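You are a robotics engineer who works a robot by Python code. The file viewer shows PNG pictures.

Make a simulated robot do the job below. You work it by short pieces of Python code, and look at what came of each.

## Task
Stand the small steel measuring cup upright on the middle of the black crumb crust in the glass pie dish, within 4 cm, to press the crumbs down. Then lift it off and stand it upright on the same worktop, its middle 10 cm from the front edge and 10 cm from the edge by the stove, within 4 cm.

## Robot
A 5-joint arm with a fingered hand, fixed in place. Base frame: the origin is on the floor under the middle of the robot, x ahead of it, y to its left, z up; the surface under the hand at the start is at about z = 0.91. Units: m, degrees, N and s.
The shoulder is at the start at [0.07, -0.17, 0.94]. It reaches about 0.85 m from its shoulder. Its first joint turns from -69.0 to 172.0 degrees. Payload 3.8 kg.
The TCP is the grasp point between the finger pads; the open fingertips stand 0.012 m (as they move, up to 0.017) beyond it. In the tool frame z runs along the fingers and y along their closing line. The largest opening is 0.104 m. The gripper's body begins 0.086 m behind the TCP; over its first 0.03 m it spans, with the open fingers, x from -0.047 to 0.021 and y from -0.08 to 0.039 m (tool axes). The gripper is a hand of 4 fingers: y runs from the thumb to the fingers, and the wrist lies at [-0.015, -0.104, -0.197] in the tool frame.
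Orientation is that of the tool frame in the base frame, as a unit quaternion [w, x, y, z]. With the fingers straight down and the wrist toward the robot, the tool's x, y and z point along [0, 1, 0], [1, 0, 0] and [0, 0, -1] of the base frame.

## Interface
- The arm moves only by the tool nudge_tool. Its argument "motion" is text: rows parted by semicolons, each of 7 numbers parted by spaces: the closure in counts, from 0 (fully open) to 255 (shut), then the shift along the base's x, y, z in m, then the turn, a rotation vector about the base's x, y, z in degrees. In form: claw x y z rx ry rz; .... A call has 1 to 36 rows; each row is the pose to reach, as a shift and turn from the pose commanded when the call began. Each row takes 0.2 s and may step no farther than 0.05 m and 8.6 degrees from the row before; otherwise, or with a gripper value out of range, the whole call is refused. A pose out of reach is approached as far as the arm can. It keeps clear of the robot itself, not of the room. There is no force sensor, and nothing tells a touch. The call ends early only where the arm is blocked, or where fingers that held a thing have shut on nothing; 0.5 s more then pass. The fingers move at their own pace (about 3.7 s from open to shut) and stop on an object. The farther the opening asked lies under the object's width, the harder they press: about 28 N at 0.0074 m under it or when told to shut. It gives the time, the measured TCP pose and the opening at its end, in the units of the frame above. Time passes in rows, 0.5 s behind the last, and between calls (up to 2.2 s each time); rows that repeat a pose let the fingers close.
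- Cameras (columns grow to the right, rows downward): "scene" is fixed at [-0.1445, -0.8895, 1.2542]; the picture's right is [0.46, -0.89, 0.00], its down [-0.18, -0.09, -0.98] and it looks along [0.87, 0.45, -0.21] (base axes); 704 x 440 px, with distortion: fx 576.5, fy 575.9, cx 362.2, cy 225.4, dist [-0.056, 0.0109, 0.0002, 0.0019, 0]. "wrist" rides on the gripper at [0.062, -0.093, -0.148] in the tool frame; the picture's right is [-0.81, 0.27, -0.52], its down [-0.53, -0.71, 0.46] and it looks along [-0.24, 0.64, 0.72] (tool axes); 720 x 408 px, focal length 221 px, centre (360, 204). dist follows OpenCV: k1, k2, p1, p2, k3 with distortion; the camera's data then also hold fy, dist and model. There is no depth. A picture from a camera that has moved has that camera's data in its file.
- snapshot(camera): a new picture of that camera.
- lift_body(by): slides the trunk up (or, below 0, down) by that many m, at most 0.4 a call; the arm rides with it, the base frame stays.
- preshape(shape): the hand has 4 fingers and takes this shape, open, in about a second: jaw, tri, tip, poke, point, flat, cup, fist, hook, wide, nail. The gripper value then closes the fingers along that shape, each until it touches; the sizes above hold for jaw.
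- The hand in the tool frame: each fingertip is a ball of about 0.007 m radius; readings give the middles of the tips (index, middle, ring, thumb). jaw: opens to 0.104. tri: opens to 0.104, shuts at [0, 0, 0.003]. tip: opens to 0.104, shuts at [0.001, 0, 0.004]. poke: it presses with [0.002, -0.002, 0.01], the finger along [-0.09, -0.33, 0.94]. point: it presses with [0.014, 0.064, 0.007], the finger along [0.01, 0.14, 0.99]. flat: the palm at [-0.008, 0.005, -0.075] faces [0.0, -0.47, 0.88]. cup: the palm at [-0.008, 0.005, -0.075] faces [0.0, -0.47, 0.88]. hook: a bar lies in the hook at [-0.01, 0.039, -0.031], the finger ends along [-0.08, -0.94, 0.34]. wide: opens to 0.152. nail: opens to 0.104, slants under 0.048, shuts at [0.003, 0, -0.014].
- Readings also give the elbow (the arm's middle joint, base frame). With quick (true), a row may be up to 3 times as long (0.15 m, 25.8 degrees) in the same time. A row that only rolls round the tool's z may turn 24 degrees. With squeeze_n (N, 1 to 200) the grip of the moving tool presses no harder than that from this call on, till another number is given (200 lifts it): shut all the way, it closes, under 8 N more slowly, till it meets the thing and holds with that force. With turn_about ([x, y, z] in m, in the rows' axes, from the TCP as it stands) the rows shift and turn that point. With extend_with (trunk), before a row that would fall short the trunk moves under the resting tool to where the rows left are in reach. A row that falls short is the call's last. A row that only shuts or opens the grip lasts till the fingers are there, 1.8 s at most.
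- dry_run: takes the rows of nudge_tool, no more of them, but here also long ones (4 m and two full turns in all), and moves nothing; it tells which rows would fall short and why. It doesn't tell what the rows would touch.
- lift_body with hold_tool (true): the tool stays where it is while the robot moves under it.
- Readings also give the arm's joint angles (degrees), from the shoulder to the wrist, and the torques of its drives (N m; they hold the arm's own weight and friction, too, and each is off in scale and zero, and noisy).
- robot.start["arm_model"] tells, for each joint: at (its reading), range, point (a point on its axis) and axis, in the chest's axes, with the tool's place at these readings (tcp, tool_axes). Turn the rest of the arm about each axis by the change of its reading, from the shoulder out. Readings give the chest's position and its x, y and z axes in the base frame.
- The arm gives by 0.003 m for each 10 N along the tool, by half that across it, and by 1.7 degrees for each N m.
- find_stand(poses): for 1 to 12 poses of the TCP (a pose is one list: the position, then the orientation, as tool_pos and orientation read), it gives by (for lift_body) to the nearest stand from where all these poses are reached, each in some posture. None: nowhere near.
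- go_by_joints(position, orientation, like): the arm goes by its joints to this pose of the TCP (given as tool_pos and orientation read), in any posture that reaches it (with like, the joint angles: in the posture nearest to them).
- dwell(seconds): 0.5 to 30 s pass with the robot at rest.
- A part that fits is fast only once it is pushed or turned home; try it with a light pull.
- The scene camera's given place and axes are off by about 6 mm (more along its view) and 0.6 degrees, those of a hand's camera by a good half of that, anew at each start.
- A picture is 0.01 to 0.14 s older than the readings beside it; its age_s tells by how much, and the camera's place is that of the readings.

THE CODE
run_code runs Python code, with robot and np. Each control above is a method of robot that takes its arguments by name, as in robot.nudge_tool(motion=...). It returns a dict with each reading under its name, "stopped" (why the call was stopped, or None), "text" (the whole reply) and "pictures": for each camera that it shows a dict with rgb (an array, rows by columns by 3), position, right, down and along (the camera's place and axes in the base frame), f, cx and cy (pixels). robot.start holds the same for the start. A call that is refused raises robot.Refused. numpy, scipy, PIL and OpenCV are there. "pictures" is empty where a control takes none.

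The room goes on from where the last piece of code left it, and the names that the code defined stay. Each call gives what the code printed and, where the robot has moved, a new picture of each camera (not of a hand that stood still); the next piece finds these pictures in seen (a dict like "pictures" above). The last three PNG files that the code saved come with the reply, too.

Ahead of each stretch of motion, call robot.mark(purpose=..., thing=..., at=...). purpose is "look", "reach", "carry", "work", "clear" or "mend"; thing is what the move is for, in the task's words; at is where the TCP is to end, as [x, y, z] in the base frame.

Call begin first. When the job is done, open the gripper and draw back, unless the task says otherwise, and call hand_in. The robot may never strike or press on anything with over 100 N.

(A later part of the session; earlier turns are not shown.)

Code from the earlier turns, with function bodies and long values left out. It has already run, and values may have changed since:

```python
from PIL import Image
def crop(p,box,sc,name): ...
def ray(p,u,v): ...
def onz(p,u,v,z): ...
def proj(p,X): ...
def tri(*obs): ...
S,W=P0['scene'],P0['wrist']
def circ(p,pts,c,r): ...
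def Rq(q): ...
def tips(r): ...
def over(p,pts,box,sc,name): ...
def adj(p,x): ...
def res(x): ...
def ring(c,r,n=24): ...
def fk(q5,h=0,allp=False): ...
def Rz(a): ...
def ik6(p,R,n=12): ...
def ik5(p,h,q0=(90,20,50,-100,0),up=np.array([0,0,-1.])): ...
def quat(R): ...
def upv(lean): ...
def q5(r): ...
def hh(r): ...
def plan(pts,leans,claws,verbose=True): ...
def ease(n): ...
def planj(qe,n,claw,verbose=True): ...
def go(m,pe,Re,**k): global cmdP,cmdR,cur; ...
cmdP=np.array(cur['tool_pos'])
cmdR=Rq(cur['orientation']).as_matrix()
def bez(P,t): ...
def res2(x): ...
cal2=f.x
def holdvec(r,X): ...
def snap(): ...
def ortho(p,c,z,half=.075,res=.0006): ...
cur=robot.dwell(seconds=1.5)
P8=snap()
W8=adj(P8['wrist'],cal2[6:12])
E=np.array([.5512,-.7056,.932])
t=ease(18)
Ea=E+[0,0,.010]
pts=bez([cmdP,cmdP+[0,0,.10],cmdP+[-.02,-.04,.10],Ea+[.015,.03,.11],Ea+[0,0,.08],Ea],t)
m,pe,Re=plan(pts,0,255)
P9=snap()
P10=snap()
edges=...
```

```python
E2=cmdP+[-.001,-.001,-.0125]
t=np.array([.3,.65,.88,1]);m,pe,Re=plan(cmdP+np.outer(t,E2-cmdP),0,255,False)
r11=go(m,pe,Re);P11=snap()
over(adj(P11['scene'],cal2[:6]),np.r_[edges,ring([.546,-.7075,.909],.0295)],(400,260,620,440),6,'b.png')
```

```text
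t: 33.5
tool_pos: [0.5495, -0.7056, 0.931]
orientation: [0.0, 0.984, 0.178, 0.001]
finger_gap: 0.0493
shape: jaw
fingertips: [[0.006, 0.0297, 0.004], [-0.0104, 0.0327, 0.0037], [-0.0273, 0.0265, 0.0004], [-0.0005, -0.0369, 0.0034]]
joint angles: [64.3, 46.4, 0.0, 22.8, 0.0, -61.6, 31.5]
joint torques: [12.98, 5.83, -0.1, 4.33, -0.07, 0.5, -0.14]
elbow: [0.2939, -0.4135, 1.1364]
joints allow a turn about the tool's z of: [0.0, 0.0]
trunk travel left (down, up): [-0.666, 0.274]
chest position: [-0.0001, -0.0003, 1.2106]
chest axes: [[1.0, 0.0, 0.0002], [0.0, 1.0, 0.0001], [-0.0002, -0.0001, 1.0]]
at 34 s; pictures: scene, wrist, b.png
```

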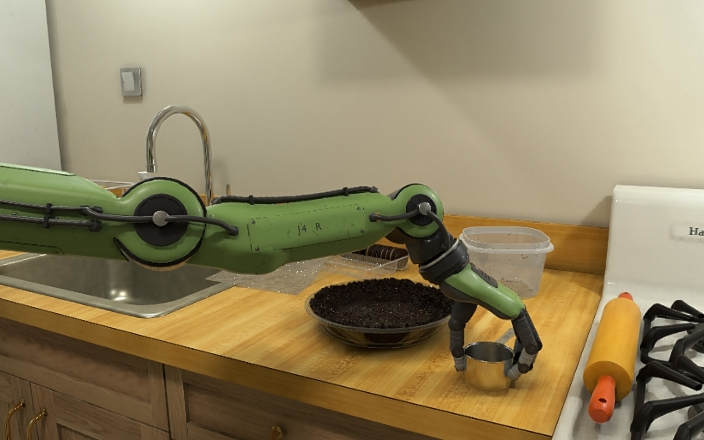

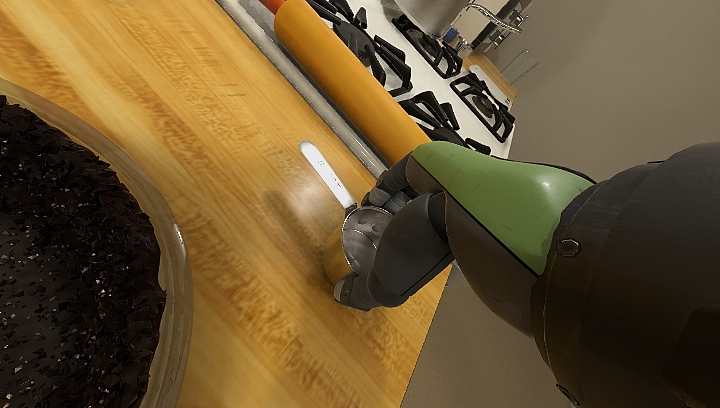

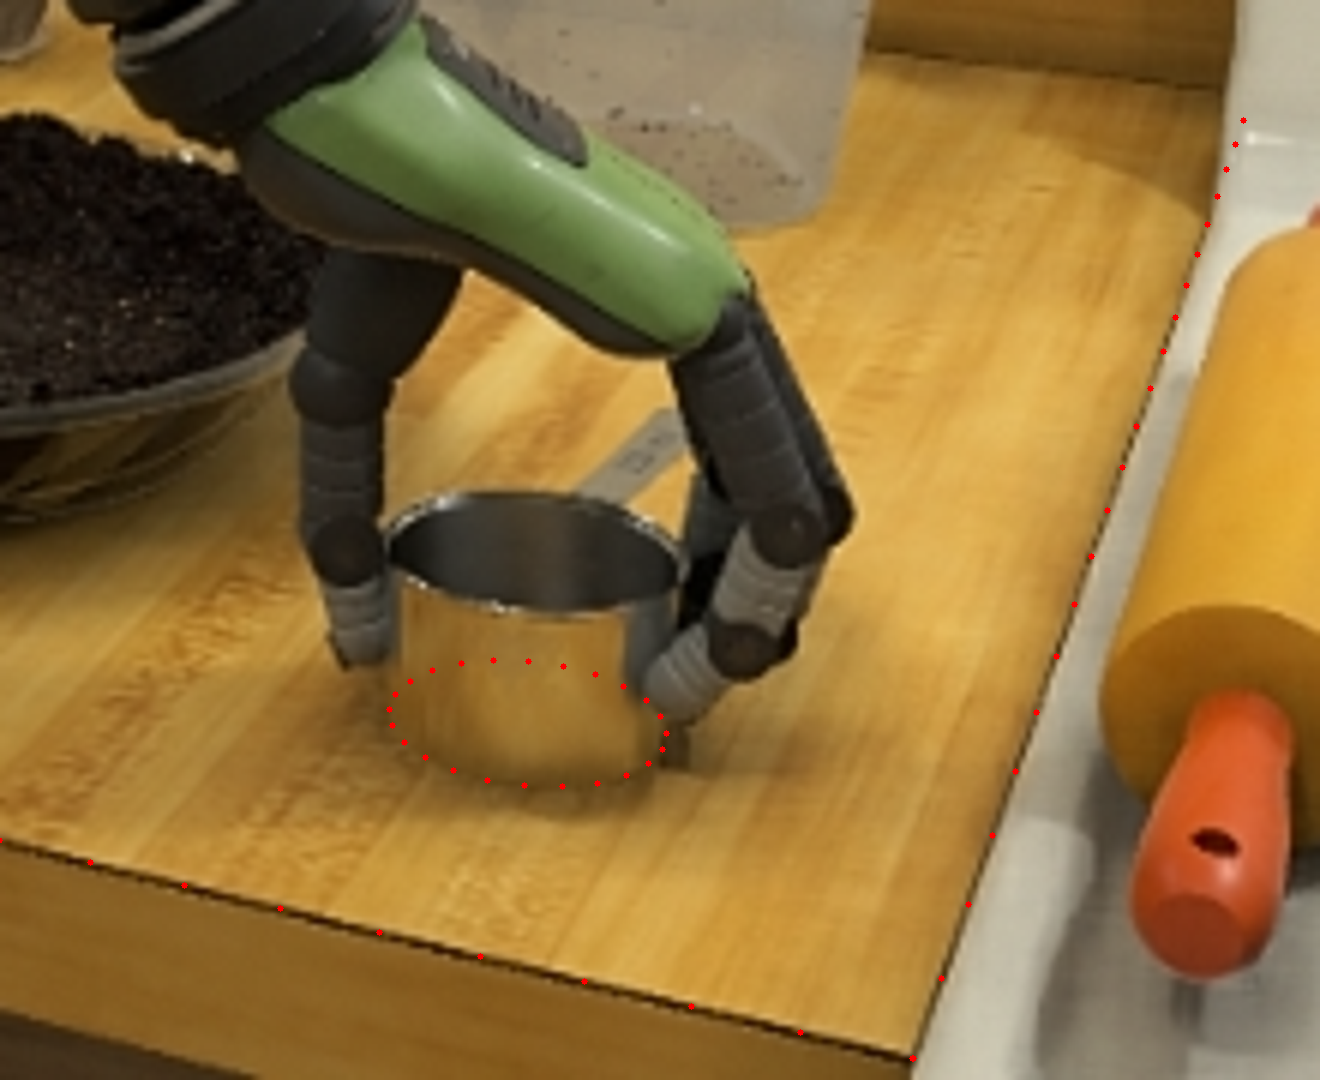

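```python
F=cmdP+[-.02,.05,.15]
t=ease(8);pts=np.r_[[cmdP],bez([cmdP,cmdP+[0,0,.06],cmdP+[0,0,.12],F],t)]
m,pe,Re=plan(pts,0,[25]*4+[0]*5)
m='25 0 0 0 0 0 0;'+m.split(';',1)[1]
d=robot.dry_run(motion=m)['text'];print(d)
if 'every row' in d:
    robot.mark(purpose='clear',thing='small steel measuring cup',at=F.tolist())
    r12=go(m,pe,Re);P12=snap()
    over(adj(P12['scene'],cal2[:6]),np.r_[edges,ring([.546,-.7075,.909],.0295),ring([.546,-.7075,.9505],.0317)],(400,260,620,440),6,'b.png')
    Image.fromarray(np.clip(np.abs(np.asarray(P12['scene']['rgb']).astype(int)-np.asarray(S['rgb']).astype(int))*3,0,255).astype(np.uint8)).resize((1408,880)).save('a.png')
```

```text
[ 0.55  -0.707  0.93 ] [ 65.7  46.4  20.4 -59.9  29.7] -68.2 0.0 [ 0.29 -0.42  1.14]
[ 0.55  -0.707  0.937] [ 65.5  46.6  22.1 -61.6  30. ] -68.6 0.0 [ 0.29 -0.42  1.14]
[ 0.55  -0.706  0.958] [ 65.8  47.   25.6 -65.4  29.9] -69.0 0.0 [ 0.29 -0.42  1.14]
[ 0.55  -0.705  0.986] [ 66.7  47.6  29.7 -70.2  29. ] -69.1 0.0 [ 0.29 -0.42  1.15]
[ 0.548 -0.7    1.016] [ 67.3  48.1  34.9 -75.8  28.5] -69.2 0.0 [ 0.29 -0.42  1.15]
[ 0.544 -0.691  1.043] [ 66.8  48.5  41.5 -82.3  29.3] -70.3 0.0 [ 0.29 -0.42  1.15]
[ 0.538 -0.677  1.063] [ 65.2  48.7  48.7 -89.   31.5] -72.1 0.0 [ 0.29 -0.42  1.14]
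[ 0.533 -0.663  1.075] [ 63.5  48.8  54.6 -94.4  33.9] -73.9 0.0 [ 0.28 -0.43  1.14]
[ 0.53  -0.657  1.08 ] [ 62.7  48.8  57.  -96.5  35. ] -74.6 0.0 [ 0.28 -0.43  1.13]
every row is in reach
fingertips at the last pose, as now bent (base frame): [[0.544, -0.683, 1.077], [0.528, -0.69, 1.077], [0.51, -0.689, 1.081], [0.521, -0.621, 1.078]]
t: 36.6
tool_pos: [0.5302, -0.6568, 1.0808]
orientation: [-0.002, 0.991, 0.134, -0.001]
finger_gap: 0.1039
shape: jaw
fingertips: [[0.0054, 0.0577, 0.0032], [-0.0111, 0.0589, 0.0035], [-0.0276, 0.0599, 0.0012], [-0.0002, -0.0589, 0.003]]
joint angles: [62.8, 48.9, 0.0, 57.1, 0.0, -96.9, 34.8]
joint torques: [13.36, 6.11, -0.18, 4.21, -0.06, 0.53, -0.11]
elbow: [0.2842, -0.4241, 1.1349]
joints allow a turn about the tool's z of: [0.0, 0.0]
trunk travel left (down, up): [-0.666, 0.274]
chest position: [0.0001, -0.0005, 1.2106]
chest axes: [[1.0, 0.0, 0.0], [0.0, 1.0, 0.0003], [0.0, -0.0003, 1.0]]
at 37 s; pictures: scene, wrist, b.png, a.png
```

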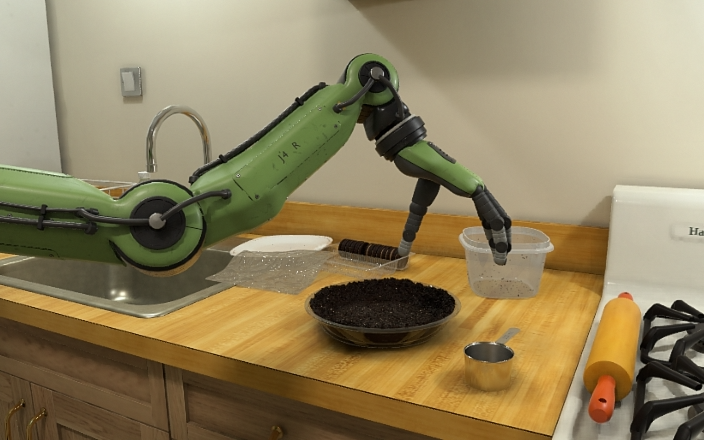

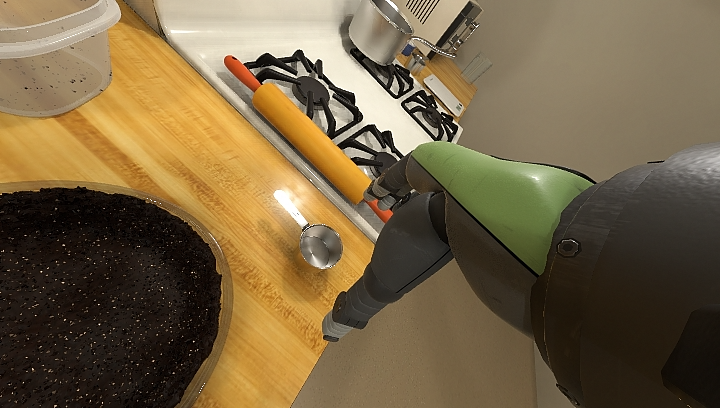

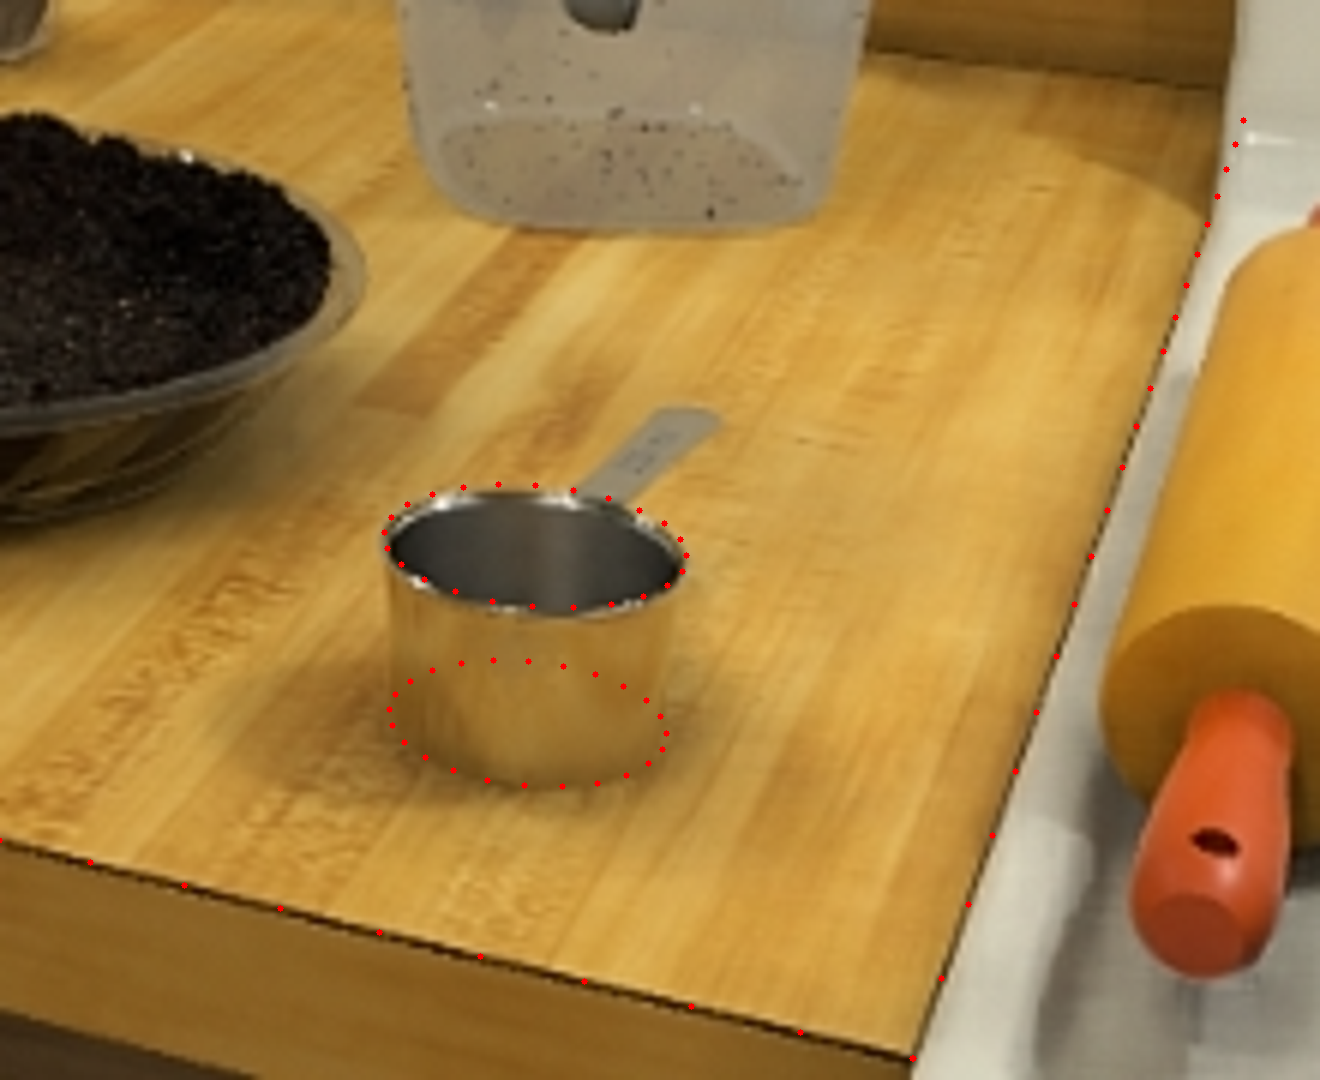

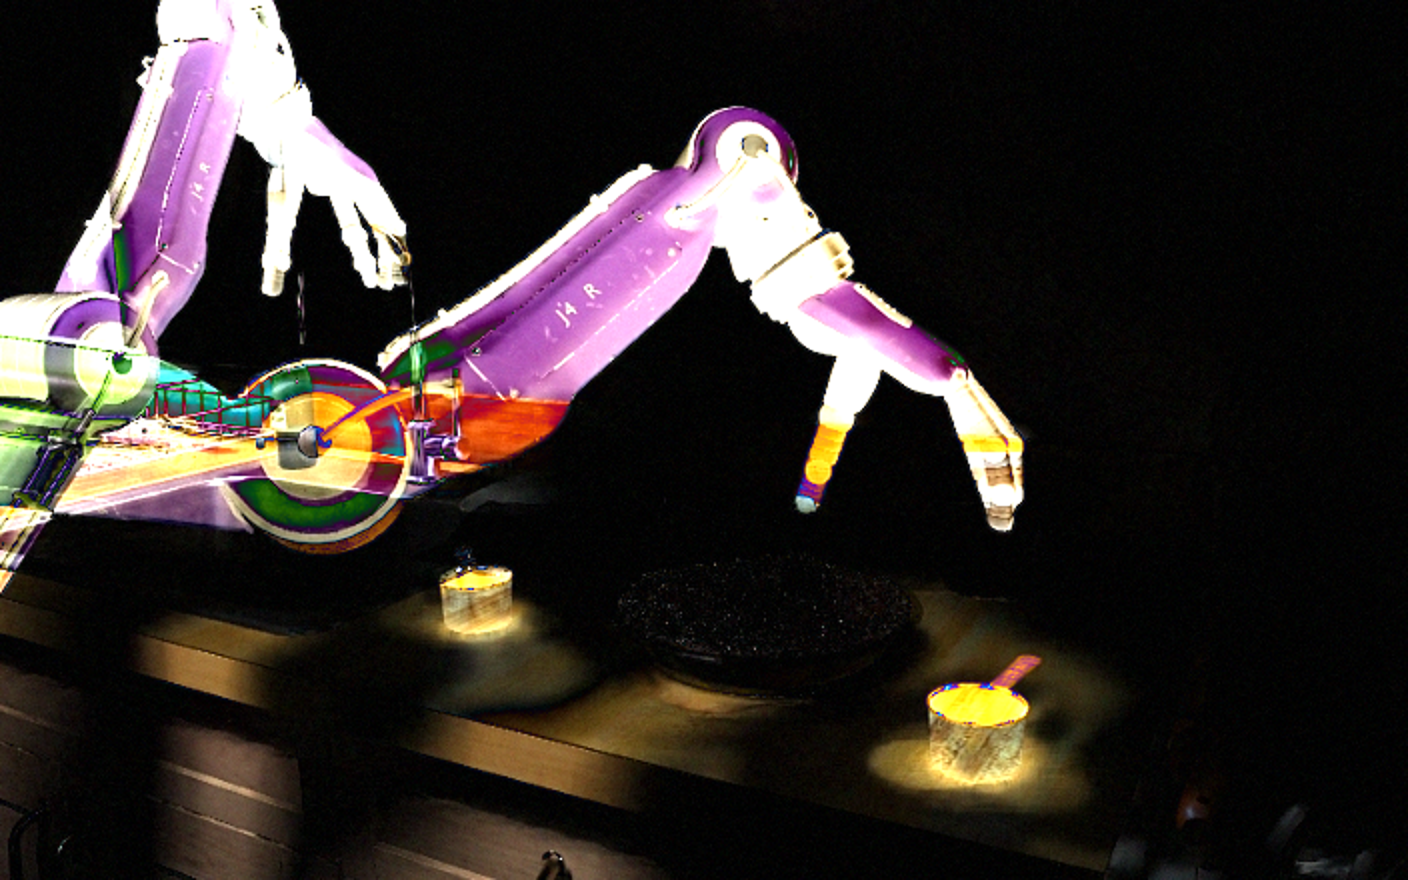

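Request:
hand_in()

```text
Handed in.
```

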